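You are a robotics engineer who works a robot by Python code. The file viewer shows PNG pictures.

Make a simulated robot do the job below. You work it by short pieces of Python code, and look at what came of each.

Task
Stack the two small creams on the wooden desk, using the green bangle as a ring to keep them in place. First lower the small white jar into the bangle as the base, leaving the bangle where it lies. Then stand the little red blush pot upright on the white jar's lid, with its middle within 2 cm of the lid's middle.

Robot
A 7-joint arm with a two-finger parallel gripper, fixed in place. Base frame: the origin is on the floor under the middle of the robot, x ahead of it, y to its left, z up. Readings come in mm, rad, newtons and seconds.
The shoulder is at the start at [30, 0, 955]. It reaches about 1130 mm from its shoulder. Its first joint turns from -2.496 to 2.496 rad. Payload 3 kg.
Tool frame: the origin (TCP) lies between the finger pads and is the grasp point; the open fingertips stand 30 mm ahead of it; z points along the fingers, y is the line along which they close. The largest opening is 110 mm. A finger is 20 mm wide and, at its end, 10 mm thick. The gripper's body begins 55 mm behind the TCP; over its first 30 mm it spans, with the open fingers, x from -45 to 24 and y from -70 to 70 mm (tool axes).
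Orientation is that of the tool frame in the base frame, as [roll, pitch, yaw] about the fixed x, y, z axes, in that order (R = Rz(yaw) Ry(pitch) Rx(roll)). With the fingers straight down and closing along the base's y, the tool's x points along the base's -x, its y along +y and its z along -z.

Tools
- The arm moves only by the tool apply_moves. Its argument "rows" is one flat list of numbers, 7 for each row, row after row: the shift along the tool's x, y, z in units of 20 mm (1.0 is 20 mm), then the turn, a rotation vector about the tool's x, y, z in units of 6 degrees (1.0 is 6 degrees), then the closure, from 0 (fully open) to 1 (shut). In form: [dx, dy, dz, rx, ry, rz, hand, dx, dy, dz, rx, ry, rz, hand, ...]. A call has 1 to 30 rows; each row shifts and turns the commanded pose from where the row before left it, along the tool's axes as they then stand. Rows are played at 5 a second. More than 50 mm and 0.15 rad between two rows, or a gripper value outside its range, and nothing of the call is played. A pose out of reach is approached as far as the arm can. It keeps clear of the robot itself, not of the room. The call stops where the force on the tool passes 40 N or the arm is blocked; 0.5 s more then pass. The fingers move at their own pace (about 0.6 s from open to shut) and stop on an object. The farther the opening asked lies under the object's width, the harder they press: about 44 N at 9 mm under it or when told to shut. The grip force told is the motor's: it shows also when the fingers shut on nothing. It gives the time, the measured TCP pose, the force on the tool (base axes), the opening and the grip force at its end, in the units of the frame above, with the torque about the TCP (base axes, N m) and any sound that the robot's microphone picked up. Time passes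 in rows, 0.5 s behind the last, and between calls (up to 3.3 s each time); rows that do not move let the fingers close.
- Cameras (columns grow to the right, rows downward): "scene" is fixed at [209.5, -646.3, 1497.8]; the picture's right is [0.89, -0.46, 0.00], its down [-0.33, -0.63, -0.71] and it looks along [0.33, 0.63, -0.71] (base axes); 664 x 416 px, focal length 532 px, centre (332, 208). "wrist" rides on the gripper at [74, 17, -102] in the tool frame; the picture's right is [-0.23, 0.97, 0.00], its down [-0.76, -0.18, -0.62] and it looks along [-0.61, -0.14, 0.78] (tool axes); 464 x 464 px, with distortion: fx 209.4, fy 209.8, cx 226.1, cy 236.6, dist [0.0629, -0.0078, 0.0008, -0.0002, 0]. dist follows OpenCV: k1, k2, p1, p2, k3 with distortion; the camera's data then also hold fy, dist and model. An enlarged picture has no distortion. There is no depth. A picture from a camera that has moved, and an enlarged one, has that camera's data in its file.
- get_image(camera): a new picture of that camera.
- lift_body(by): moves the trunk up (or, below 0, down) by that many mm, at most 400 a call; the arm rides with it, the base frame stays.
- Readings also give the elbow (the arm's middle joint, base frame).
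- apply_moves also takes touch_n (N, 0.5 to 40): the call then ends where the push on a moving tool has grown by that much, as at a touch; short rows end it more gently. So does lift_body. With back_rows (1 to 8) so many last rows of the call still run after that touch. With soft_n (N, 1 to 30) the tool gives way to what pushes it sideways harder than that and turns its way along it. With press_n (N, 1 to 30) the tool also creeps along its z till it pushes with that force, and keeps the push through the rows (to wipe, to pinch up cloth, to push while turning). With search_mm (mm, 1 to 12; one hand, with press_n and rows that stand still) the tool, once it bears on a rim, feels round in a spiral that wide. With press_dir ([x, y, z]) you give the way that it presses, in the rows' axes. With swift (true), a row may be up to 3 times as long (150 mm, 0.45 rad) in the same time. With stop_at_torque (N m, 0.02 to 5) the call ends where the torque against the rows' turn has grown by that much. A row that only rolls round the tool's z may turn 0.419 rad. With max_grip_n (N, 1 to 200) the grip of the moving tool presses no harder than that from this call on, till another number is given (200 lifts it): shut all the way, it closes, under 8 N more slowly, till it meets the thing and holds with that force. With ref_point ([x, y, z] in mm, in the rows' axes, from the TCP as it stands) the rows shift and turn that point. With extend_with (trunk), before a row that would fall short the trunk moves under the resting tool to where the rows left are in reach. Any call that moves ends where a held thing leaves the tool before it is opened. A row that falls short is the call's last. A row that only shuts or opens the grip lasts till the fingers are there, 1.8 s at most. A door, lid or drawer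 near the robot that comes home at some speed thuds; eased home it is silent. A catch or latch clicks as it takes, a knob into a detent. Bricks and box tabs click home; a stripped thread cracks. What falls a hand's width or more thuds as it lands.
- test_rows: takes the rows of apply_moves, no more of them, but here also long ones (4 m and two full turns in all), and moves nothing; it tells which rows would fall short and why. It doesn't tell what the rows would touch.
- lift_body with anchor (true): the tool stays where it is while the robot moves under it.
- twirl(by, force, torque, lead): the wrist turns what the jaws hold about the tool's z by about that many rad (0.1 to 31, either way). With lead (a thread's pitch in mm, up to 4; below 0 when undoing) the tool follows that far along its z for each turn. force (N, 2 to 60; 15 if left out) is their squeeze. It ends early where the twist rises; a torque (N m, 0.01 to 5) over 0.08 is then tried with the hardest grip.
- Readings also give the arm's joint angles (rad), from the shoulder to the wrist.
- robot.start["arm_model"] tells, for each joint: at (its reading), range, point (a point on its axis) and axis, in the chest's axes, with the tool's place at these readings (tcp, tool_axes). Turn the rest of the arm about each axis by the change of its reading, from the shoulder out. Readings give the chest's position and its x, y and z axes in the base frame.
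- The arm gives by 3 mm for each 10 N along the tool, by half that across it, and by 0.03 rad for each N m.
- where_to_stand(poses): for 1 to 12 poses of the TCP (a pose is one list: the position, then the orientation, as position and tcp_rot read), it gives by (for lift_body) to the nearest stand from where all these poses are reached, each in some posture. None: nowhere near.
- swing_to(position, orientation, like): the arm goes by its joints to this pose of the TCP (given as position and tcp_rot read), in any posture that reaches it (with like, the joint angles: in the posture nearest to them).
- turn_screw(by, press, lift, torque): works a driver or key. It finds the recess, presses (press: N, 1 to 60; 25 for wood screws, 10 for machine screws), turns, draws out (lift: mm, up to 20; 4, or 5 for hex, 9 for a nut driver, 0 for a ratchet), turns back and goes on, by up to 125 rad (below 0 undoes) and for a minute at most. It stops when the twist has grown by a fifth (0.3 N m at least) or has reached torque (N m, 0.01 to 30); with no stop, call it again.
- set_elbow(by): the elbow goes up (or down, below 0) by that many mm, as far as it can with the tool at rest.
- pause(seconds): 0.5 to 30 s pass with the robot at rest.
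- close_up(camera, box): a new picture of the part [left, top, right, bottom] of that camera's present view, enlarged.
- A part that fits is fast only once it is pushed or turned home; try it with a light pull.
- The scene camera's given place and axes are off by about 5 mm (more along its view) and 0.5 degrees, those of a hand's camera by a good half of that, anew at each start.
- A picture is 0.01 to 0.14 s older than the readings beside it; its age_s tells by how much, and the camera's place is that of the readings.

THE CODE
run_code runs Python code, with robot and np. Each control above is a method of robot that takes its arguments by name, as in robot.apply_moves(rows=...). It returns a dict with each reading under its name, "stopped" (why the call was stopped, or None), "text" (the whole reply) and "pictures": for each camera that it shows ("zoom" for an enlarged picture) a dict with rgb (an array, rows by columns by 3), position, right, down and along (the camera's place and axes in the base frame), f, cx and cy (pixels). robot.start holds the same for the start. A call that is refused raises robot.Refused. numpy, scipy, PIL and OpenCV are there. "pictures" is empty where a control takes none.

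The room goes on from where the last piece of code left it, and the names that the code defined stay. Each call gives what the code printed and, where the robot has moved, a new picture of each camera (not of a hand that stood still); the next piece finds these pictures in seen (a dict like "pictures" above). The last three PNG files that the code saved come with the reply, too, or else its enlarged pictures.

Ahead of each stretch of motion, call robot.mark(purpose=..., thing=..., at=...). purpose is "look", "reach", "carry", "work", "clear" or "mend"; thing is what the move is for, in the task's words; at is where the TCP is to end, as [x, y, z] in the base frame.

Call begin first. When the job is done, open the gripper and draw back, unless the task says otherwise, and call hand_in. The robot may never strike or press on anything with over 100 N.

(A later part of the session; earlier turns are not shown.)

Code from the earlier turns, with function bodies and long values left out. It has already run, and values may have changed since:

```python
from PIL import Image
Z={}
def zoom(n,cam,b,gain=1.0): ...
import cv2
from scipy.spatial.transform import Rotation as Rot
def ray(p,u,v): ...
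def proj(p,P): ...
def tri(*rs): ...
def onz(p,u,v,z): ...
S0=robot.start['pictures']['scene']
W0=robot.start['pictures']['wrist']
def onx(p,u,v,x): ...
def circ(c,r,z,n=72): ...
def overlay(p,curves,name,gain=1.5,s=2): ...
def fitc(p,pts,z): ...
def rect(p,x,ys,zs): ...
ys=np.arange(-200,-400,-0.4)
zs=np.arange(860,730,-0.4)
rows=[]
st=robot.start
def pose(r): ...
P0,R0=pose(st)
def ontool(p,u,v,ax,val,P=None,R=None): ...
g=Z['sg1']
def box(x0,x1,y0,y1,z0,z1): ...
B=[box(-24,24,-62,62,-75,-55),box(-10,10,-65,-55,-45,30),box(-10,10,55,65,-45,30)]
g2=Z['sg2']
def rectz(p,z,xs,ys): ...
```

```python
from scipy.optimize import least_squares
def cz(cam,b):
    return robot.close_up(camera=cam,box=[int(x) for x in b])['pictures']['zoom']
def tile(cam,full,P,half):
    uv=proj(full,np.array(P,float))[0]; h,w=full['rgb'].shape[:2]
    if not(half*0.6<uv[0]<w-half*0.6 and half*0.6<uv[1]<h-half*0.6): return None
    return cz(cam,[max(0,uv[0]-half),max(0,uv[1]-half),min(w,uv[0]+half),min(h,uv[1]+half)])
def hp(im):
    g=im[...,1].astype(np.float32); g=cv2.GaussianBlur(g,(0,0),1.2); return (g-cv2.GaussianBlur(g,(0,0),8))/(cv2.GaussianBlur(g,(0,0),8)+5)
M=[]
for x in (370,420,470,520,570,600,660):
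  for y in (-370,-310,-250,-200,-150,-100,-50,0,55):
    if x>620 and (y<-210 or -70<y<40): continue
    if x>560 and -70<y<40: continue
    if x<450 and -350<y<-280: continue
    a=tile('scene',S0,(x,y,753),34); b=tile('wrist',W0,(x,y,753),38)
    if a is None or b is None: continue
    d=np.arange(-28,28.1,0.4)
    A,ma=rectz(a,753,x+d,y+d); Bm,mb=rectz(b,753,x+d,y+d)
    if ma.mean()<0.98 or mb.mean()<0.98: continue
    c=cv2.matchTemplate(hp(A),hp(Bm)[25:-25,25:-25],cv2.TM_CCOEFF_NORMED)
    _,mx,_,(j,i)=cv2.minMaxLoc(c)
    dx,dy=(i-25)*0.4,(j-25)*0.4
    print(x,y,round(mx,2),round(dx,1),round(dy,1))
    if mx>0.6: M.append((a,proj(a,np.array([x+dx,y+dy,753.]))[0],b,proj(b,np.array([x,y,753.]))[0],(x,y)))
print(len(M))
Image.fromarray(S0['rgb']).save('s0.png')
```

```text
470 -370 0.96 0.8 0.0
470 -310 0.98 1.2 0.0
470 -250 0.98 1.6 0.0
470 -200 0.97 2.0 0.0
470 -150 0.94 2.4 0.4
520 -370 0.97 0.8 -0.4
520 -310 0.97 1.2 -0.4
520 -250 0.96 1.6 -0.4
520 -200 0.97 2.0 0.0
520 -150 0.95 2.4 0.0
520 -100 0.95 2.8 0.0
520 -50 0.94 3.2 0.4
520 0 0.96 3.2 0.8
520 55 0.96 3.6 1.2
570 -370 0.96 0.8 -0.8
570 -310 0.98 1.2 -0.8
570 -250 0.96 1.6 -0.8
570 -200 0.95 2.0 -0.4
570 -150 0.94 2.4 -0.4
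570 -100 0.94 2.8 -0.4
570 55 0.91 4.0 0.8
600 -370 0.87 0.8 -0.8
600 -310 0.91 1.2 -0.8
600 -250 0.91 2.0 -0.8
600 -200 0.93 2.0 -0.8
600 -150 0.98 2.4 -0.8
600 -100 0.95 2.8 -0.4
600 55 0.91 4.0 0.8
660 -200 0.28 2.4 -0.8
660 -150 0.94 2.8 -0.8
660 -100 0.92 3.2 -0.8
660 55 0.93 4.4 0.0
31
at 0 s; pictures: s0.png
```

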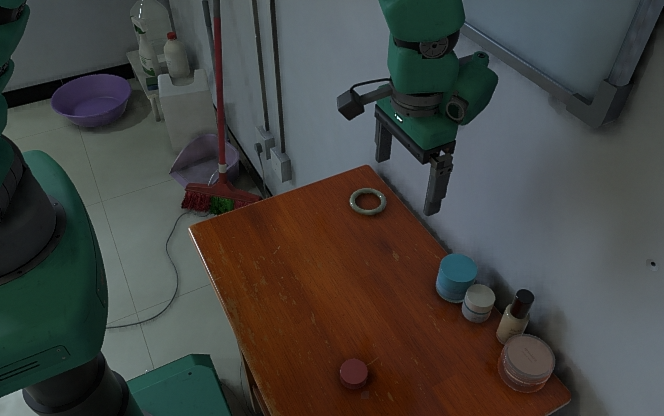

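```python
def corr(p,c):
    # c: position shift (camera axes, mm), rotation (camera axes, rad)
    A=np.stack([p['right'],p['down'],p['along']],1)
    q=dict(p); q['position']=np.array(p['position'])+A@c[:3]
    A2=A@Rot.from_rotvec(c[3:6]).as_matrix()
    q['right'],q['down'],q['along']=A2.T
    return q
def err(p,P,uv,f0): return (proj(p,np.array(P,float))[0]-np.array(uv))*f0/p['f']
def T0(t): return R0@np.array(t,float)+P0
def res0(v):
    cs,cw,zd=v[:6],v[6:12],v[12]; a,b,zs,pw,pz,tx,tz,px=v[13:21]
    r=[cs[:3]/[4,4,7],cs[3:]/0.007,cw[:3]/[2.5,2.5,4],cw[3:]/0.005,[(tx-10)/0.5,(tz-30)/0.7,(px-24)/0.7]]
    for n,uv,t in [('wtipL',(240,119),(tx,-55,tz)),('wtipL',(301,238),(-tx,-55,tz)),('wtipR',(127,140),(tx,55,tz)),('wtipR',(124,291),(-tx,55,tz)),
        ('wf2',(180,323),(px,-a,zs)),('wf2',(335,301),(px,-b,zs)),('wf',(61,363),(px,b,zs)),('wf',(274,331),(px,a,zs)),('wf2',(63,418),(px,-pw,pz)),('wf',(463,405),(px,pw,pz)),('wf',(322,264),(px,pw,-55.5)),('wf2',(161,276),(px,-pw,-55.5))]:
        r.append(err(corr(Z[n],cw),T0(t),uv,210)/(0.4 if 'tip' in n else 1.5))
    for uv,t in [((374,391),(tx,-55,tz)),((236,240),(tx,55,tz)),((270,228),(-tx,55,tz)),((358,216),(px,-a,zs)),((327,185),(px,-b,zs)),((260,117),(px,b,zs)),((233,91),(px,a,zs))]:
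        r.append(err(corr(Z['sg1'],cs),T0(t),uv,532)/0.5)
    for A_,ua,B_,ub,_ in M:
        r.append((onz(corr(A_,cs),*ua,zd)-onz(corr(B_,cw),*ub,zd))[:2]/0.3)
    for (n1,u1),(n2,u2) in [(('sjar',(313,211)),('wjars',(186,232))),(('sjar',(212,83)),('wjars',(305,210)))]:
        (o1,d1),(o2,d2)=ray(corr(Z[n1],cs),*u1),ray(corr(Z[n2],cw),*u2); n=np.cross(d1,d2); r.append([(o1-o2)@n/np.linalg.norm(n)/0.7])
    return np.concatenate(r)
v0=np.r_[np.zeros(12),753,43,22,-65,54,-75,10,30,24]
s=least_squares(res0,v0,x_scale=np.r_[[1,1,1,.002,.002,.002]*2,np.ones(9)])
np.set_printoptions(suppress=True,precision=4)
print(s.cost,s.x); print(np.sqrt(np.diag(np.linalg.inv(s.jac.T@s.jac))))
np.set_printoptions(suppress=True,precision=2)
print(s.fun[:55])
CS,CW,ZD=s.x[:6],s.x[6:12],s.x[12]; V0=s.x
cS=lambda n:corr(Z[n],CS); cW=lambda n:corr(Z[n],CW)
print('white',tri(ray(cS('sjar'),313,211),ray(cW('wjars'),186,232)))
print('blue',tri(ray(cS('sjar'),212,83),ray(cW('wjars'),305,210)))
print('bangle',tri(ray(cS('bangle'),318,218),ray(cW('wbangle'),234,235)))
print('pot top',tri(ray(cS('pot'),326,183),ray(cW('wpot'),203,119)))
p=cS('sfloor')
print('skirt bottom',onz(p,268,226,0),onz(p,340,338,0))
for z in (80,100,120): print('skirt top',z,onz(p,229,114,z),onz(p,373,338,z))
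for uv in [(301,38),(415,164),(497,259),(605,385)]: print(uv,onz(cS('sdesk'),*uv,ZD))
# wall sweep
for x in range(686,726,3):
    c=onx(cW('wjars'),250,305,x)
    ys=c[1]+np.arange(45,-18,-0.4); zs=c[2]+np.arange(30,-22,-0.4)
    a=cv2.GaussianBlur(rect(cS('sw1'),x,ys,zs).astype(np.float32),(0,0),3); b=cv2.GaussianBlur(rect(cW('ww1'),x,ys,zs).astype(np.float32),(0,0),3)
    print(x,np.corrcoef(a[...,2].ravel(),b[...,2].ravel())[0,1].round(4))
```

```text
15.995704169505881 [ -0.6074  -1.6538  14.9997  -0.0008   0.0018  -0.0006  -1.9404   0.9961
   1.7105  -0.0004  -0.0016   0.0074 760.6354  45.1551  24.7214 -63.3522
  53.5029 -73.6783   9.3666  29.7751  23.147 ]
[1.4147 0.943  3.0769 0.0011 0.0018 0.0017 0.2411 0.3359 0.4245 0.0018
 0.0016 0.0016 1.6859 0.3693 0.3079 0.4219 0.4319 0.3974 0.1417 0.4455
 0.3408]
[-0.15 -0.41  2.14 -0.11  0.26 -0.09 -0.78  0.4   0.43 -0.08 -0.32  1.48
 -1.27 -0.32 -1.22 -0.12 -0.45  0.77 -0.12 -0.41  0.89  0.19  0.46  0.05
  0.02  0.29 -0.47  0.3  -0.22  0.72 -0.47 -0.24  0.29 -0.16 -0.26 -0.91
 -0.34 -1.18  0.63 -1.29  0.1  -0.23  0.2   0.13  0.17 -0.42 -1.01  0.33
 -0.21  0.04  0.24  0.63  0.22 -0.24  0.05]
white (array([ 648.4, -311.3,  805. ]), [0.3, 0.3])
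blue (array([ 644.4, -257.7,  816.6]), [0.5, 0.5])
bangle (array([620.9, -13.8, 765.5]), [0.9, 0.9])
pot top (array([ 418. , -318.5,  778.4]), [0.6, 0.6])
skirt bottom [ 689.75 1120.14    0.  ] [691.92 871.06   0.  ]
skirt top 80 [ 702.24 1276.9    80.  ] [701.24 771.76  80.  ]
skirt top 100 [ 695.31 1249.74  100.  ] [694.32 751.77 100.  ]
skirt top 120 [ 688.39 1222.58  120.  ] [687.41 731.79 120.  ]
(301, 38) [682.52  82.66 760.64]
(415, 164) [ 685.37 -179.28  760.64]
(497, 259) [ 683.26 -329.38  760.64]
(605, 385) [ 680.39 -487.65  760.64]
686 0.9002
689 0.9228
692 0.944
695 0.9615
698 0.9726
701 0.9719
704 0.96
707 0.9381
710 0.9057
713 0.8532
716 0.7749
719 0.6961
722 0.6331
725 0.5906
at 0 s; pictures: none, as the robot has not moved
```

```python
from scipy.interpolate import PchipInterpolator
from scipy.spatial.transform import Slerp
def Rdown(th):
    th=np.radians(th); y=np.array([np.cos(th),np.sin(th),0]); z=np.array([0,0,-1.]); return np.stack([np.cross(y,z),y,z],1)
def torows(P,R,poses):
    rows=[]
    for p,r,h in poses:
        rows+=list(R.T@(np.array(p,float)-P)/20)+list(Rot.from_matrix(R.T@r).as_rotvec()/np.radians(6))+[float(h)]
        P,R=np.array(p,float),r
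    return [float(x) for x in rows]
def path(P,R,pts,R1,h0,h1,vmax=40,rad=25,turn=(0,1),grip=(0,1),nmin=3):
    pts=[np.array(P,float)]+[np.array(p,float) for p in pts]; C=[pts[0]]
    for a,b,c in zip(pts,pts[1:],pts[2:]):
        l1,l2=np.linalg.norm(b-a),np.linalg.norm(c-b); r1=min(rad,l1*.5); r2=min(rad,l2*.5)
        s_,e=b+(a-b)/l1*r1,b+(c-b)/l2*r2
        C+=[(1-t)**2*s_+2*t*(1-t)*b+t*t*e for t in np.linspace(0,1,12)]
    C=np.array(C+[pts[-1]]); L=np.r_[0,np.cumsum(np.linalg.norm(np.diff(C,axis=0),axis=1))]
    ang=Rot.from_matrix(R.T@R1).magnitude()
    n=int(max(nmin,np.ceil(1.5*L[-1]/vmax),np.ceil(1.5*ang/0.145/(turn[1]-turn[0]))))
    sl=Slerp([0,1],Rot.from_matrix([R,R1])); out=[]
    for k in range(1,n+1):
        t=k/n; s_=3*t*t-2*t**3
        p=np.array([np.interp(s_*L[-1],L,C[:,i]) for i in range(3)])
        out.append((p,sl(np.clip((s_-turn[0])/(turn[1]-turn[0]),0,1)).as_matrix(),h1 if s_>=grip[0] else h0))
    return out
def show(r):
    print({k:r[k] for k in ('stopped','clock','position','tcp_rot','contact_force','torque','finger_gap','finger_force','joint angles','elbow') if k in r}); 
    print([l for l in r['text'].split('\n') if l.split(':')[0] not in r])
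RG=Rdown(0)
ps=[((585,-300,910),RG,.3),((636,-311,860),RG,.3),((636,-311,803),RG,.3),((625,-311,880),RG,.3),((621,-13,860),RG,.3),((621,-13,803),RG,.3),((621,-13,870),RG,.3),((418,-319,860),RG,.3),((418,-319,790),RG,.3),((418,-319,860),RG,.3),((621,-13,870),RG,.3)]
print(robot.test_rows(rows=torows(P0,R0,ps))['text'])
```

```text
every row is in reach
at 0 s; pictures: scene, wrist
```

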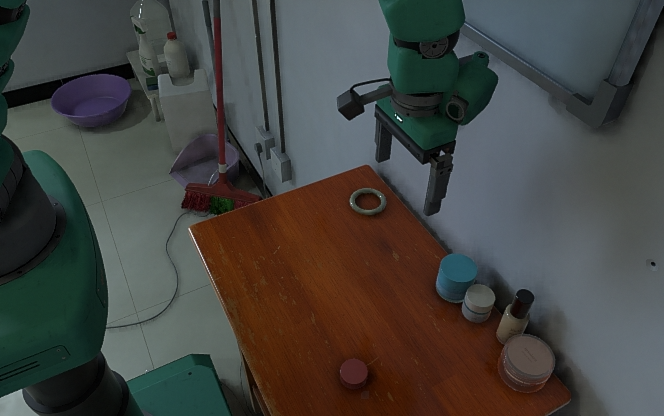

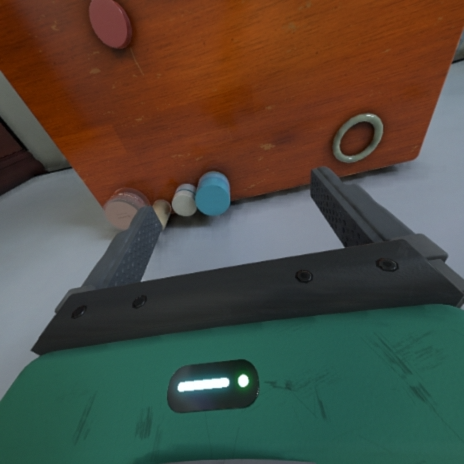

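```python
h=1-78/110
robot.mark(purpose='reach',thing='small white jar',at=[590,-300,905])
r=robot.apply_moves(rows=torows(P0,R0,path(P0,R0,[(590,-300,905)],RG,0,h)))
show(r); r1=r
W1=robot.get_image(camera='wrist')['pictures']['wrist']
zoom('w1j','wrist',[170,130,330,290],1.3)
zoom('s1h','scene',[380,60,600,340],1.6)
```

```text
{'stopped': None, 'clock': 4.5, 'position': [589.1, -301.0, 907.2], 'tcp_rot': [-3.141, -0.004, 1.575], 'contact_force': [0.8, -0.3, -0.4], 'torque': [0.02, 0.01, 0.01], 'finger_gap': 78.1, 'finger_force': 0.1, 'joint angles': [0.621, 0.316, -0.108, 0.29, 0.152, 0.344, 1.044], 'elbow': [424.1, -209.4, 1295.4]}
[]
w1j (464, 464, 3) {'position': array([ 607.7, -228.2, 1009.2]), 'right': array([ 0.97, -0.22, -0.  ]), 'down': array([-0.17, -0.77,  0.62]), 'along': array([-0.14, -0.6 , -0.78]), 'f': 614.2, 'cx': 163.7, 'cy': 307.9, 'age_s': 0.027}
s1h (416, 664, 3) {'position': array([ 209.5, -646.3, 1497.8]), 'right': array([ 0.89, -0.46,  0.  ]), 'down': array([-0.33, -0.63, -0.71]), 'along': array([ 0.33,  0.63, -0.71]), 'f': 789.9, 'cx': 170.7, 'cy': 219.9, 'age_s': 0.05}
at 4 s; pictures: scene, wrist, w1j.png, s1h.png
```

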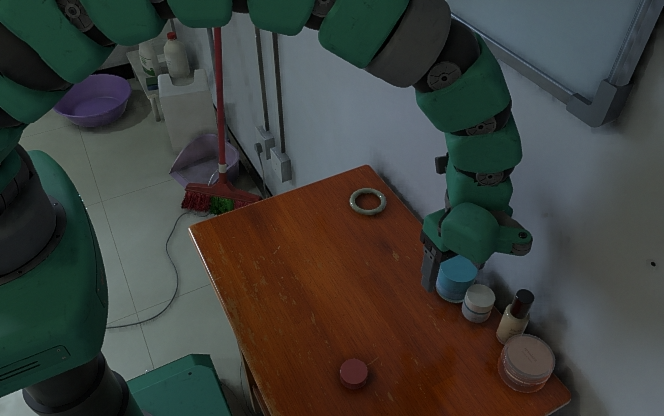

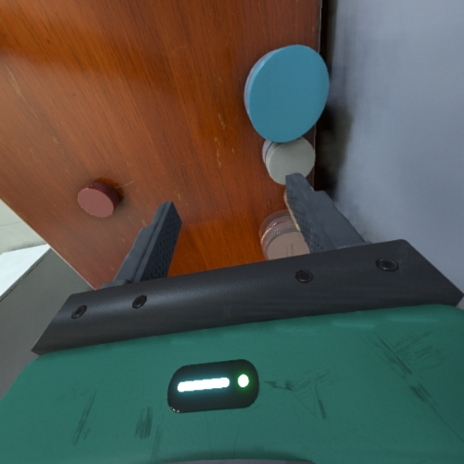

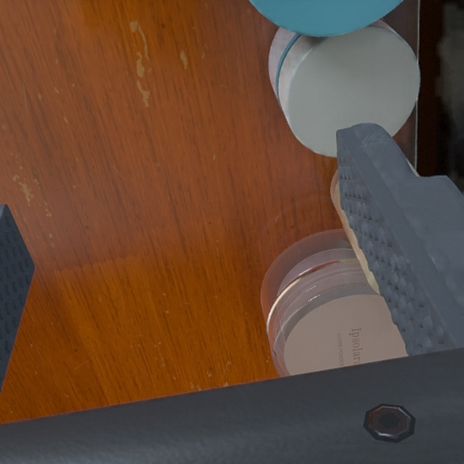

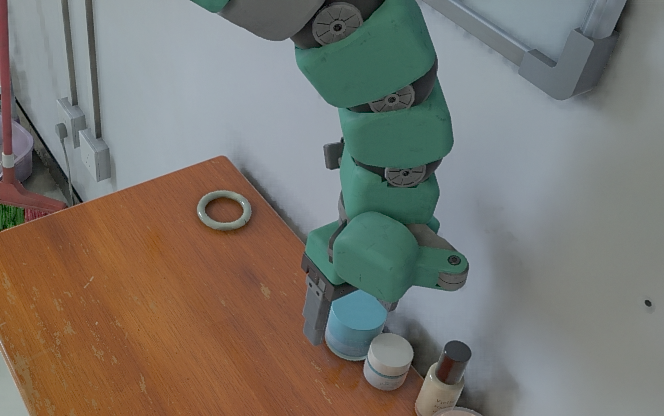

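```python
P1,R1=pose(r1); S1=seen['scene']
def rt(p,uv,P,R):
    o,d=ray(p,*uv); return R.T@(o-P),R.T@d
print('knob tool',tri(rt(cS('sg2'),(545,122),P0,R0),rt(cS('s1h'),(454,260),P1,R1)))
def match(a,b,x,y,z,ca,cb,hw=22):
    d=np.arange(-hw,hw+.1,0.4)
    a2,b2=corr(a,ca),corr(b,cb)
    A,ma=rectz(a2,z,x+d,y+d); Bm,mb=rectz(b2,z,x+d,y+d)
    if ma.mean()<0.98 or mb.mean()<0.98: return None
    c=cv2.matchTemplate(hp(A),hp(Bm)[18:-18,18:-18],cv2.TM_CCOEFF_NORMED)
    _,mx,_,(j,i)=cv2.minMaxLoc(c); dx,dy=(i-18)*0.4,(j-18)*0.4
    print(x,y,round(mx,2),round(dx,1),round(dy,1))
    if mx>0.75: return (a,proj(a2,np.array([x+dx,y+dy,z]))[0],b,proj(b2,np.array([x,y,z]))[0],(x,y))
M1=[]
for x in (360,410,470,520,570):
  for y in (-430,-370,-320,-270,-235):
    a=tile('scene',S1,(x,y,ZD),34); b=tile('wrist',W1,(x,y,ZD),45)
    if a is None or b is None: continue
    m=match(a,b,x,y,ZD,CS,CW)
    if m: M1.append(m)
zoom('w1j','wrist',[235,100,335,200],1.3)
zoom('w1w','wrist',[290,70,420,200],1.5)
zoom('w1p','wrist',[60,160,140,240],1.5)
```

```text
knob tool (array([ -83.1,   -3.6, -143.6]), [0.1, 0.1])
360 -320 0.97 -4.0 1.6
410 -320 0.09 -3.2 5.6
410 -270 0.96 -3.6 2.0
410 -235 0.96 -3.6 2.0
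470 -370 0.11 2.8 -2.8
470 -320 0.96 -3.2 1.6
470 -270 0.95 -3.2 2.0
470 -235 0.95 -2.8 2.0
520 -370 0.48 -2.8 1.2
520 -320 0.96 -2.8 1.6
520 -270 0.95 -2.8 2.0
520 -235 0.91 -2.8 2.0
570 -430 0.97 -2.4 0.8
570 -370 0.87 -2.4 1.2
570 -320 0.99 -2.4 1.6
570 -270 0.93 -2.4 1.6
570 -235 0.97 -2.4 2.0
w1j (464, 464, 3) {'position': array([ 607.7, -228.2, 1009.2]), 'right': array([ 0.97, -0.22, -0.  ]), 'down': array([-0.17, -0.77,  0.62]), 'along': array([-0.14, -0.6 , -0.78]), 'f': 987.9, 'cx': -41.1, 'cy': 631.1, 'age_s': 0.027}
w1w (464, 464, 3) {'position': array([ 607.7, -228.2, 1009.2]), 'right': array([ 0.97, -0.22, -0.  ]), 'down': array([-0.17, -0.77,  0.62]), 'along': array([-0.14, -0.6 , -0.78]), 'f': 775.4, 'cx': -225.7, 'cy': 593.8, 'age_s': 0.027}
w1p (464, 464, 3) {'position': array([ 607.7, -228.2, 1009.2]), 'right': array([ 0.97, -0.22, -0.  ]), 'down': array([-0.17, -0.77,  0.62]), 'along': array([-0.14, -0.6 , -0.78]), 'f': 1237.0, 'cx': 956.1, 'cy': 444.0, 'age_s': 0.027}
at 4 s; pictures: w1j.png, w1w.png, w1p.png
```

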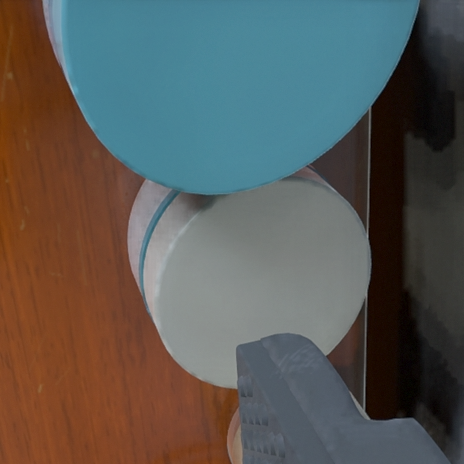

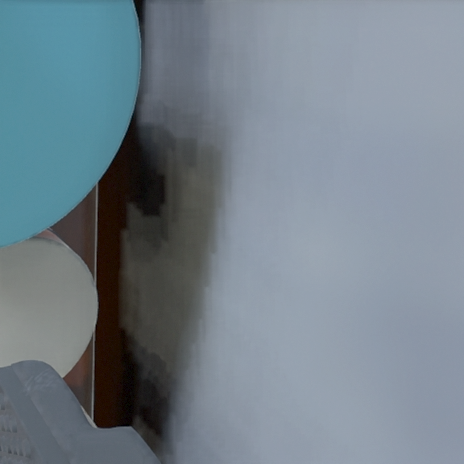

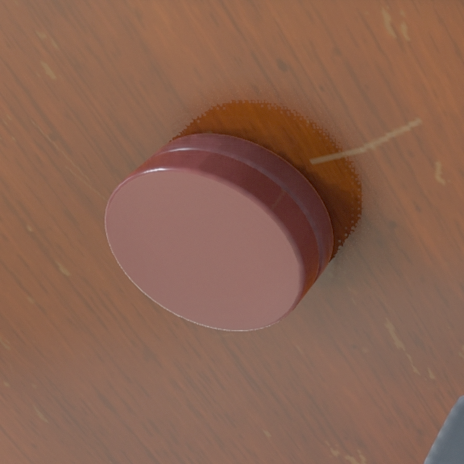

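```python
def res1(v):
    base=v[:21]; e1=v[21:27]; cs,cw,zd=base[:6],base[6:12],base[12]
    r=[res0(base),e1[:3]/0.7,e1[3:]/0.003]
    for A_,ua,B_,ub,_ in M1: r.append((onz(corr(A_,cs),*ua,zd)-onz(corr(B_,cw+e1),*ub,zd))[:2]/0.3)
    return np.concatenate(r)
s=least_squares(res1,np.r_[V0,np.zeros(6)],x_scale=np.r_[[1,1,1,.002,.002,.002]*2,np.ones(9),[1,1,1,.002,.002,.002]])
np.set_printoptions(precision=4);print(s.cost,s.x); print(np.sqrt(np.diag(np.linalg.inv(s.jac.T@s.jac))));np.set_printoptions(precision=2)
V1=s.x; CS,CW,ZD=V1[:6],V1[6:12],V1[12]; CW1=CW+V1[21:27]
cW1=lambda n:corr(Z[n],CW1)
wh=tri(ray(cS('sjar'),313,211),ray(cW('wjars'),186,232)); print('white',wh)
print(fitc(cW1('w1j'),[(371,268),(355,212),(330,186),(157,295),(165,345),(205,381),(350,330),(172,245)],wh[0][2]))
print('blue',tri(ray(cS('sjar'),212,83),ray(cW('wjars'),305,210)))
print('bangle',tri(ray(cS('bangle'),318,218),ray(cW('wbangle'),234,235)))
print('pot top',tri(ray(cS('pot'),326,183),ray(cW('wpot'),203,119),ray(cW1('w1p'),204,250)))
print('edge',onz(cW1('w1j'),370,150,ZD),onz(cW1('w1j'),366,380,ZD))
print('bottle base',fitc(cW('wjars'),[(53,232),(65,214),(88,208),(115,219),(130,245)],ZD))
for z in (855,860,865,870): print('cap',z,fitc(cS('sjar'),[(476,208),(512,181),(560,220),(525,249)],z))
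for x in range(690,716,2):
    c=onx(cW('wjars'),250,305,x)
    ys=c[1]+np.arange(45,-18,-0.4); zs=c[2]+np.arange(30,-22,-0.4)
    a,b,c_=[cv2.GaussianBlur(rect(q,x,ys,zs).astype(np.float32),(0,0),3)[...,2].ravel() for q in (cS('sw1'),cW('ww1'),cW1('w1w'))]
    print(x,[float(np.corrcoef(i,j)[0,1].round(4)) for i,j in((a,b),(a,c_),(b,c_))])
ys=np.arange(-230,-380,-0.4); zs=np.arange(860,730,-0.4)
rows=[np.hstack([np.clip(rect(q,x,ys,zs)*g_,0,255).astype(np.uint8) for q,g_ in ((cS('sw1'),1.9),(cW('ww1'),1.3),(cW1('w1w'),1.6))]) for x in (695,702,709)]
Image.fromarray(np.vstack(rows)).save('sweep.png')
```

```text
22.077024076506223 [ -1.6174  -1.2591  10.4824  -0.001    0.0027  -0.0011  -1.912    0.9181
   1.4171  -0.0013  -0.0019   0.0073 758.3557  45.3863  24.8502 -63.4005
  53.7682 -73.7548   9.3826  29.7648  23.0961  -0.8656  -0.3309  -0.9835
   0.0015  -0.0027  -0.0007]
[1.3373 0.8465 2.4735 0.001  0.0017 0.0015 0.2261 0.3193 0.4102 0.0015
 0.0015 0.0016 1.3787 0.3604 0.3056 0.4221 0.4213 0.3978 0.1418 0.4429
 0.3359 0.5161 0.5196 0.4406 0.0018 0.0015 0.0012]
white (array([ 649.6, -312.2,  803.1]), [0.3, 0.3])
(array([ 649.75, -312.88]), np.float64(22.1), np.float64(0.17))
blue (array([ 645.5, -258.3,  814.8]), [0.5, 0.5])
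bangle (array([622. , -12.7, 763.2]), [0.9, 0.9])
pot top (array([ 417.6, -319.3,  775.8]), [0.7, 0.6, 0.3])
edge [ 685.46 -303.81  758.36] [ 685.53 -362.44  758.36]
bottle base (array([ 666.62, -374.04]), np.float64(18.27), np.float64(0.13))
cap 855 (array([ 673.17, -367.7 ]), np.float64(12.91), np.float64(0.09))
cap 860 (array([ 669.55, -369.82]), np.float64(12.81), np.float64(0.09))
cap 865 (array([ 665.93, -371.95]), np.float64(12.71), np.float64(0.09))
cap 870 (array([ 662.3 , -374.07]), np.float64(12.61), np.float64(0.09))
690 [0.9188, 0.9028, 0.9487]
692 [0.9335, 0.9326, 0.9611]
694 [0.947, 0.9585, 0.9699]
696 [0.9589, 0.9781, 0.9757]
698 [0.9687, 0.9913, 0.9785]
700 [0.9739, 0.9969, 0.9786]
702 [0.9737, 0.9941, 0.9752]
704 [0.9685, 0.9845, 0.9687]
706 [0.9585, 0.969, 0.9599]
708 [0.9443, 0.9492, 0.9486]
710 [0.9263, 0.9256, 0.9355]
712 [0.9017, 0.896, 0.9211]
714 [0.8678, 0.8545, 0.9062]
at 4 s; pictures: sweep.png
```

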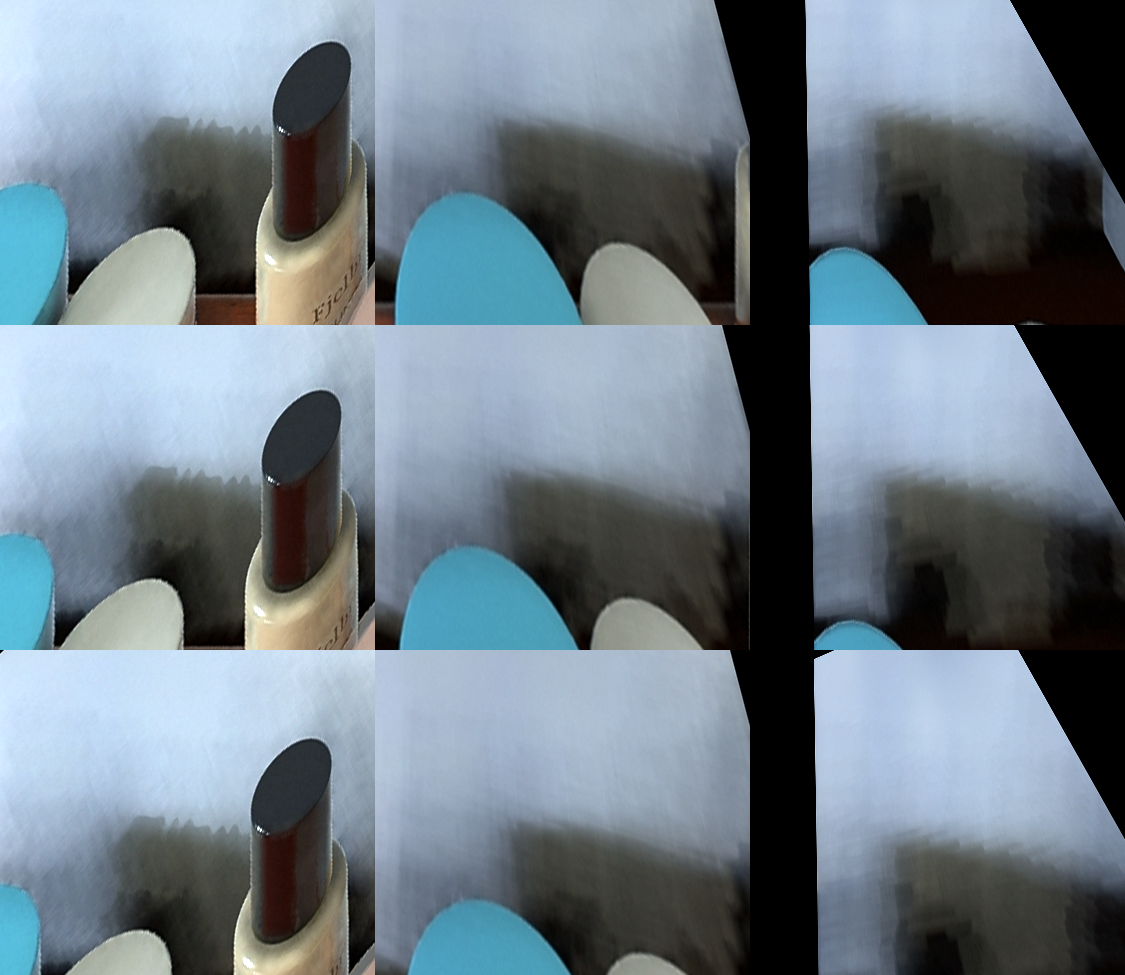

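```python
robot.mark(purpose='reach',thing='small white jar',at=[637,-312.7,806])
Pc=np.array([590,-300,905.])
r=robot.apply_moves(rows=torows(Pc,RG,path(Pc,RG,[(632,-312,868),(637,-312.7,843)],RG,h,h,vmax=25)))
show(r); r2=r
W2=robot.get_image(camera='wrist')['pictures']['wrist']
zoom('w2j','wrist',[150,90,370,310],1.4)
zoom('s2h','scene',[400,120,620,360],1.6)
```

```text
{'stopped': None, 'clock': 6.0, 'position': [637.1, -313.5, 843.8], 'tcp_rot': [-3.14, -0.004, 1.575], 'contact_force': [0.2, -0.6, -0.6], 'torque': [0.0, 0.0, -0.02], 'finger_gap': 78.1, 'finger_force': 0.1, 'joint angles': [0.632, 0.396, -0.119, 0.213, 0.105, 0.365, 1.108], 'elbow': [463.6, -231.8, 1226.1]}
[]
w2j (464, 464, 3) {'position': array([ 653.6, -240. ,  946.9]), 'right': array([ 0.97, -0.22, -0.  ]), 'down': array([-0.17, -0.77,  0.62]), 'along': array([-0.14, -0.6 , -0.79]), 'f': 451.2, 'cx': 162.2, 'cy': 307.2, 'age_s': 0.024}
s2h (416, 664, 3) {'position': array([ 209.5, -646.3, 1497.8]), 'right': array([ 0.89, -0.46,  0.  ]), 'down': array([-0.33, -0.63, -0.71]), 'along': array([ 0.33,  0.63, -0.71]), 'f': 921.6, 'cx': 88.5, 'cy': 152.5, 'age_s': 0.08}
at 6 s; pictures: scene, wrist, w2j.png, s2h.png
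```

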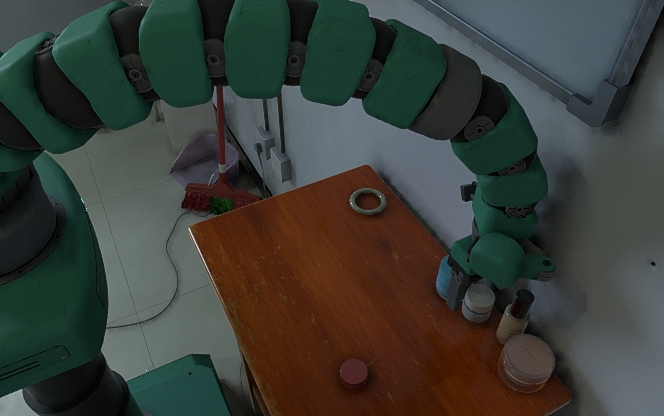

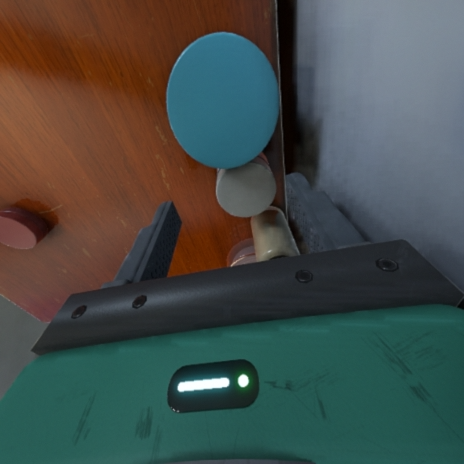

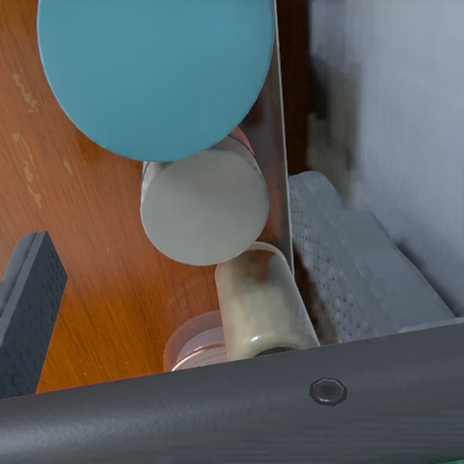

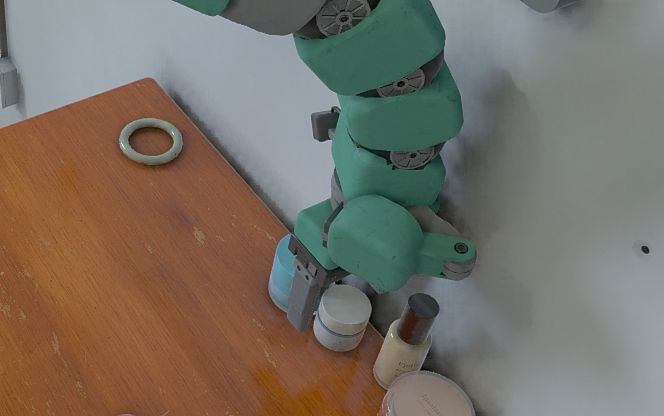

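```python
P2,R2=pose(r2)
for c in (CW,CW1):
    q=corr(Z['w2j'],c)
    for z in (801,803,805): print(z,fitc(q,[(141,208),(150,240),(175,260),(200,265),(240,254),(269,205),(260,173),(235,152)],z))
    print('tips',onz(q,289,177,P2[2]-30),onz(q,47,232,P2[2]-30),onz(q,67,275,P2[2]-30))
    print('cap edge',onz(q,275,348,863))
```

```text
801 (array([ 649.4 , -314.55]), np.float64(22.48), np.float64(0.09))
803 (array([ 649.43, -313.54]), np.float64(22.17), np.float64(0.08))
805 (array([ 649.46, -312.53]), np.float64(21.86), np.float64(0.08))
tips [ 676.58 -302.71  813.8 ] [ 597.51 -303.48  813.8 ] [ 597.83 -321.19  813.8 ]
cap edge [ 661.08 -324.64  863.  ]
801 (array([ 648.34, -313.4 ]), np.float64(22.54), np.float64(0.09))
803 (array([ 648.37, -312.4 ]), np.float64(22.23), np.float64(0.08))
805 (array([ 648.4 , -311.39]), np.float64(21.93), np.float64(0.08))
tips [ 675.65 -301.6   813.8 ] [ 596.28 -302.36  813.8 ] [ 596.59 -320.12  813.8 ]
cap edge [ 660.19 -323.82  863.  ]
at 6 s; pictures: none, as the robot has not moved
```

```python
Pc=np.array([637,-312.7,843.])
r=robot.apply_moves(rows=torows(Pc,RG,path(Pc,RG,[(636.7,-312.7,806)],RG,h,h,vmax=14)),touch_n=6)
show(r)
if not r['stopped'] and abs(r['position'][2]-806)<3:
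    r=robot.apply_moves(rows=[0,0,0,0,0,0,1],max_grip_n=18); show(r)
r3=r
W3=robot.get_image(camera='wrist')['pictures']['wrist']
zoom('w3j','wrist',[150,130,320,300],1.4)
zoom('s3h','scene',[410,230,570,350],1.6)
```

```text
{'stopped': None, 'clock': 7.8, 'position': [637.2, -313.0, 807.2], 'tcp_rot': [-3.141, -0.004, 1.575], 'contact_force': [0.5, -0.3, 0.4], 'torque': [0.02, -0.01, 0.02], 'finger_gap': 78.1, 'finger_force': 0.1, 'joint angles': [0.63, 0.417, -0.117, 0.213, 0.091, 0.344, 1.114], 'elbow': [467.6, -235.1, 1196.9]}
[]
{'stopped': None, 'clock': 10.2, 'position': [637.2, -312.7, 807.7], 'tcp_rot': [3.139, -0.002, 1.576], 'contact_force': [-1.0, 0.0, 1.2], 'torque': [0.01, 0.01, 0.02], 'finger_gap': 44.2, 'finger_force': 17.3, 'joint angles': [0.628, 0.415, -0.117, 0.215, 0.091, 0.342, 1.114], 'elbow': [467.8, -233.6, 1198.8]}
[]
w3j (464, 464, 3) {'position': array([ 654.1, -238.5,  909.8]), 'right': array([ 0.97, -0.22,  0.  ]), 'down': array([-0.18, -0.76,  0.62]), 'along': array([-0.14, -0.61, -0.78]), 'f': 577.6, 'cx': 207.9, 'cy': 289.9, 'age_s': 0.028}
s3h (416, 664, 3) {'position': array([ 209.5, -646.3, 1497.8]), 'right': array([ 0.89, -0.46,  0.  ]), 'down': array([-0.33, -0.63, -0.71]), 'along': array([ 0.33,  0.63, -0.71]), 'f': 1843.1, 'cx': -215.7, 'cy': -76.3, 'age_s': 0.084}
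at 10 s; pictures: scene, wrist, w3j.png, s3h.png
```

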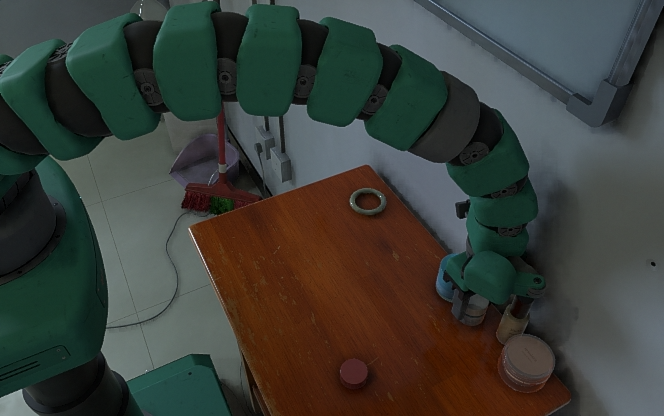

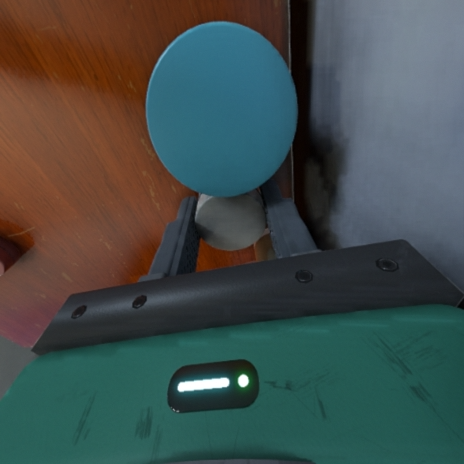

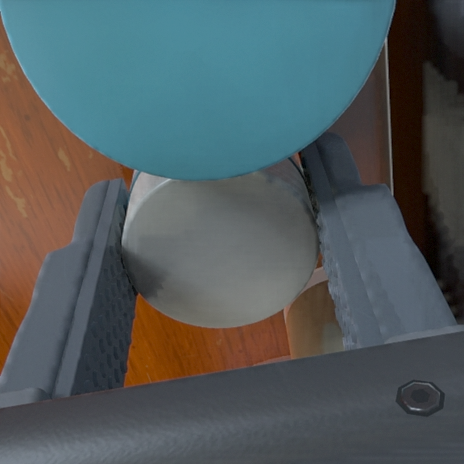

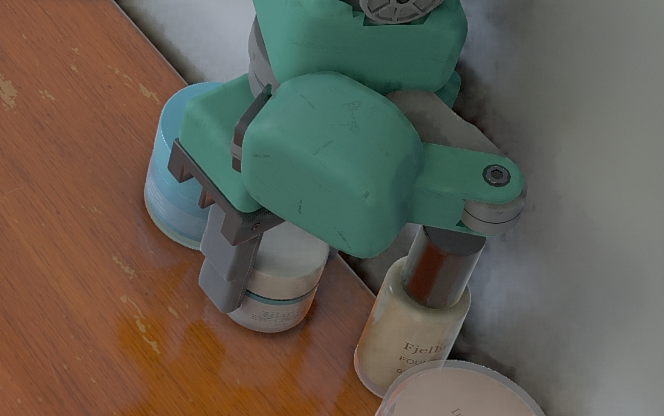

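```python
P3,R3=pose(r3)
q=corr(Z['w3j'],CW); print('jar',fitc(q,[(123,245),(140,295),(175,320),(215,327),(260,320),(300,291),(319,243),(300,195),(150,195)],803),P3)
Pc=np.array([636.7,-312.7,806.])
ps=path(Pc,RG,[(616,-313,888),(616,-40,888),(622,-12.7,834)],RG,1,1,vmax=42,rad=22)
rows=torows(Pc,RG,ps); print(len(ps),robot.test_rows(rows=rows)['text'])
print(min((np.linalg.norm(p[:2]-[645.5,-258.3])-52.3) for p,_,_ in ps if p[2]-48<826))
robot.mark(purpose='carry',thing='small white jar',at=[622,-12.7,807])
r=robot.apply_moves(rows=rows); show(r); r4=r
W4=robot.get_image(camera='wrist')['pictures']['wrist']
zoom('w4j','wrist',[150,110,310,270],1.4)
zoom('s4h','scene',[318,155,428,225],1.6)
```

```text
jar (array([ 638.05, -312.93]), np.float64(21.84), np.float64(0.29)) [ 637.2 -312.7  807.7]
15 every row is in reach
3.0413333815611026
{'stopped': None, 'clock': 13.7, 'position': [620.4, -13.6, 836.1], 'tcp_rot': [3.14, -0.003, 1.572], 'contact_force': [-0.6, 0.8, -0.6], 'torque': [-0.03, 0.02, 0.01], 'finger_gap': 44.2, 'finger_force': 17.4, 'joint angles': [0.258, 0.314, -0.234, 0.349, 0.387, 0.262, 1.419], 'elbow': [472.1, 10.4, 1259.0]}
[]
w4j (464, 464, 3) {'position': array([639.2,  59.9, 938.4]), 'right': array([ 0.97, -0.23,  0.  ]), 'down': array([-0.18, -0.76,  0.62]), 'along': array([-0.14, -0.6 , -0.78]), 'f': 613.6, 'cx': 220.6, 'cy': 364.7, 'age_s': 0.017}
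s4h (416, 664, 3) {'position': array([ 209.5, -646.3, 1497.8]), 'right': array([ 0.89, -0.46,  0.  ]), 'down': array([-0.33, -0.63, -0.71]), 'along': array([ 0.33,  0.63, -0.71]), 'f': 3159.6, 'cx': 88.3, 'cy': 315.0, 'age_s': 0.04}
at 14 s; pictures: scene, wrist, w4j.png, s4h.png
```

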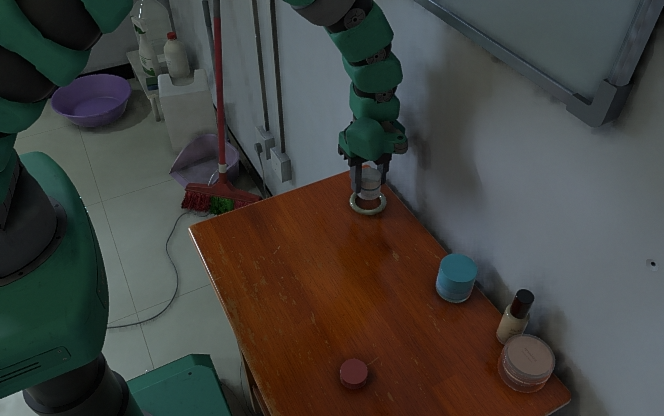

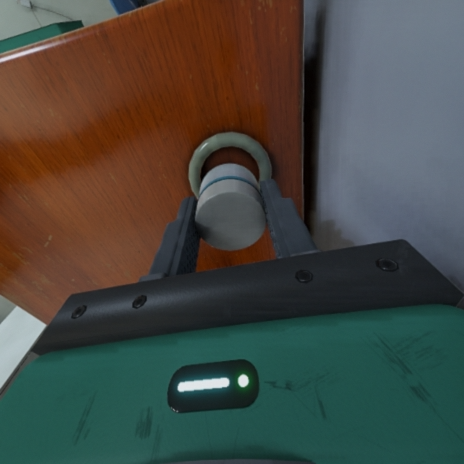

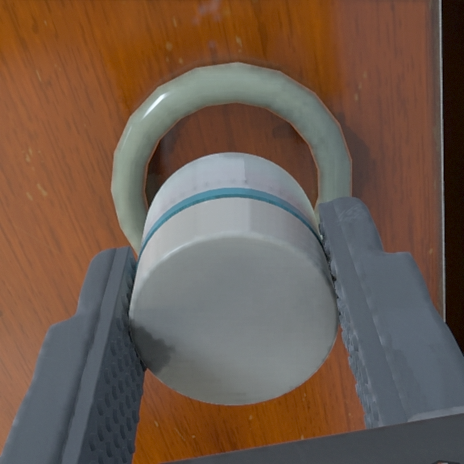

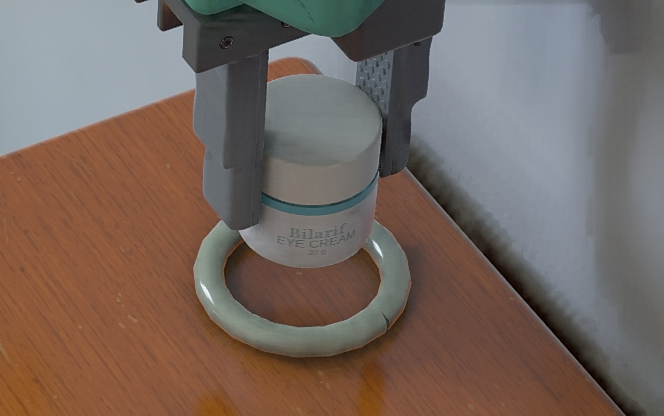

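```python
P4,R4=pose(r4)
q=corr(Z['w4j'],CW); sq=cS('s4h')
zt=803+P4[2]-P3[2]
print('jar w',fitc(q,[(129,315),(145,367),(185,395),(232,405),(285,393),(320,365),(339,315),(320,265),(230,235),(160,258)],zt))
print('jar s',fitc(sq,[(312,74),(382,120),(320,166),(362,90),(365,153),(275,82),(275,155)],zt))
print('jar tri',tri(ray(q,234,320),ray(sq,318,120)))
print('bangle out w',fitc(q,[(236,62),(278,70),(316,93),(341,127),(352,163),(195,68),(158,88),(130,118),(114,153),(111,190),(119,224)],ZD+5))
print('bangle in w',fitc(q,[(235,103),(265,109),(292,125),(310,149),(319,178),(206,108),(180,120),(160,142),(148,166),(145,195)],ZD+5))
print('bangle out s',fitc(sq,[(193,270),(196,294),(211,320),(240,342),(280,355),(321,357),(360,346),(390,327),(407,300),(411,277),(405,253),(204,240)],ZD+5))
cs=[circ((622,-12.7),r_,ZD+5) for r_ in (26.5,37)]+[circ(P4,22.2,zt),circ(P4,22.2,zt-44.6),circ(P4,22.2,ZD+5)]
overlay(q,cs,'o1.png');overlay(sq,cs,'o2.png')
```

```text
jar w (array([622.81, -14.23]), np.float64(21.97), np.float64(0.26))
jar s (array([623.52, -12.63]), np.float64(21.47), np.float64(0.25))
jar tri (array([623.9, -12.9, 831.1]), [0.7, 0.7])
bangle out w (array([623.84, -13.4 ]), np.float64(35.78), np.float64(0.09))
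bangle in w (array([623.84, -13.7 ]), np.float64(25.84), np.float64(0.09))
bangle out s (array([622.11, -13.79]), np.float64(36.16), np.float64(0.4))
at 14 s; pictures: o1.png, o2.png
```

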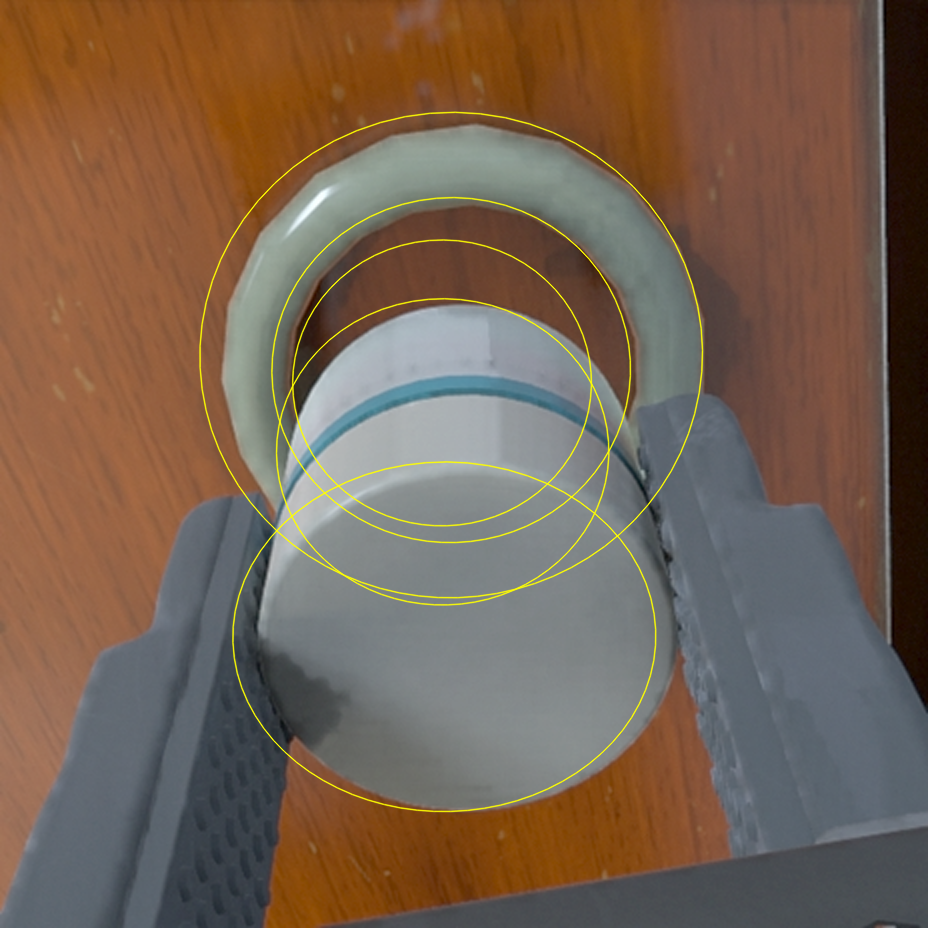

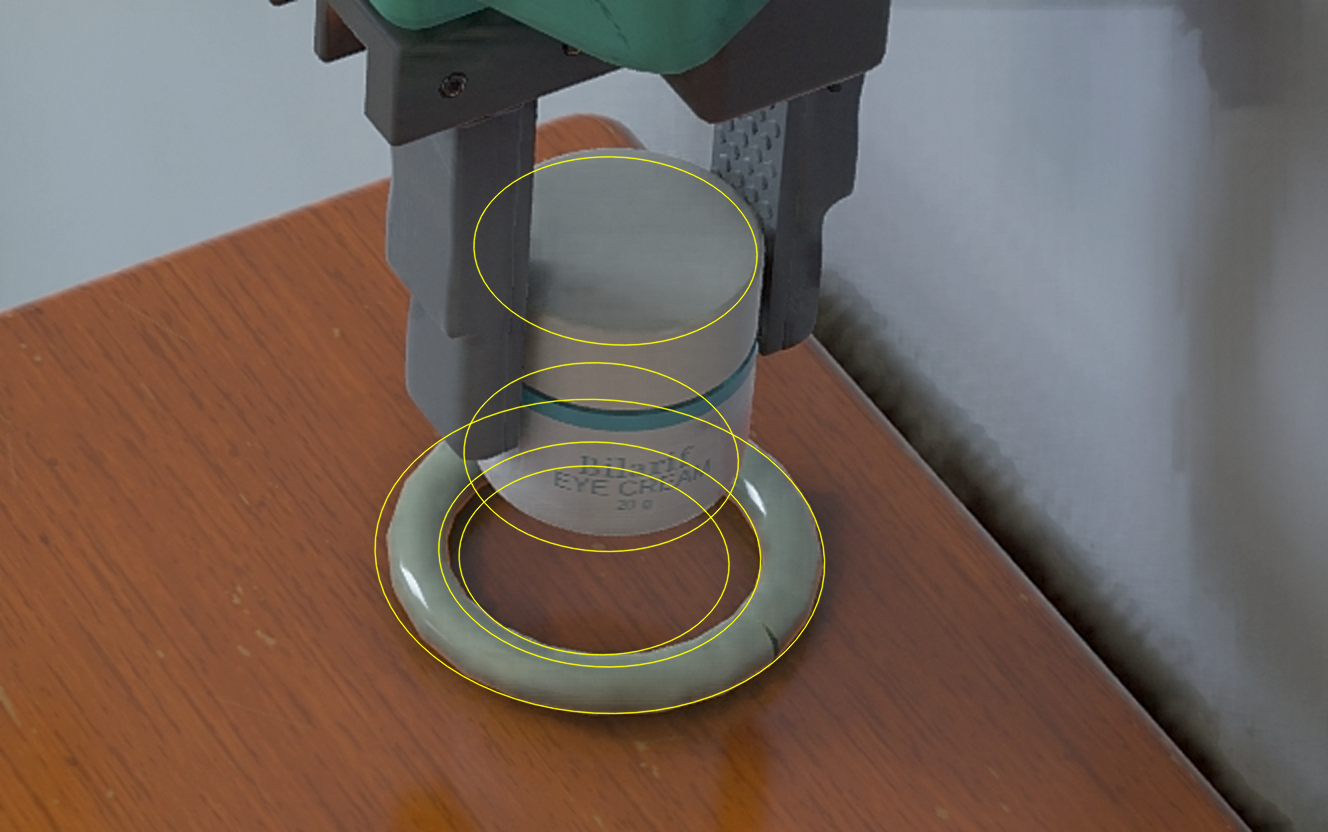

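```python
Pc=np.array([622,-12.7,834.])
ps=[((621.7,-12.9,z),RG,1) for z in (829,824,819,814,810.5,808,806.5,805,804,803)]
r=robot.apply_moves(rows=torows(Pc,RG,ps),touch_n=3); show(r); r5=r
zoom('w5j','wrist',[150,110,310,270],1.4)
zoom('s5h','scene',[318,155,428,225],1.6)
```

```text
{'stopped': "stopped in row 9: the force on the tool changed by as much as was asked; the commanded pose now lies on the row's line, as far along as the tool got", 'clock': 16.1, 'position': [621.1, -12.6, 808.3], 'tcp_rot': [3.14, -0.001, 1.572], 'contact_force': [0.6, -1.9, -0.8], 'torque': [-0.01, 0.03, 0.0], 'finger_gap': 44.2, 'finger_force': 16.8, 'joint angles': [0.262, 0.333, -0.237, 0.347, 0.382, 0.244, 1.426], 'elbow': [477.0, 7.1, 1236.4]}
[]
w5j (464, 464, 3) {'position': array([637.9,  61. , 910. ]), 'right': array([ 0.97, -0.22,  0.  ]), 'down': array([-0.18, -0.76,  0.62]), 'along': array([-0.14, -0.61, -0.78]), 'f': 613.6, 'cx': 220.6, 'cy': 364.7, 'age_s': 0.035}
s5h (416, 664, 3) {'position': array([ 209.5, -646.3, 1497.8]), 'right': array([ 0.89, -0.46,  0.  ]), 'down': array([-0.33, -0.63, -0.71]), 'along': array([ 0.33,  0.63, -0.71]), 'f': 3159.6, 'cx': 88.3, 'cy': 315.0, 'age_s': 0.091}
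at 16 s; pictures: scene, wrist, w5j.png, s5h.png
```

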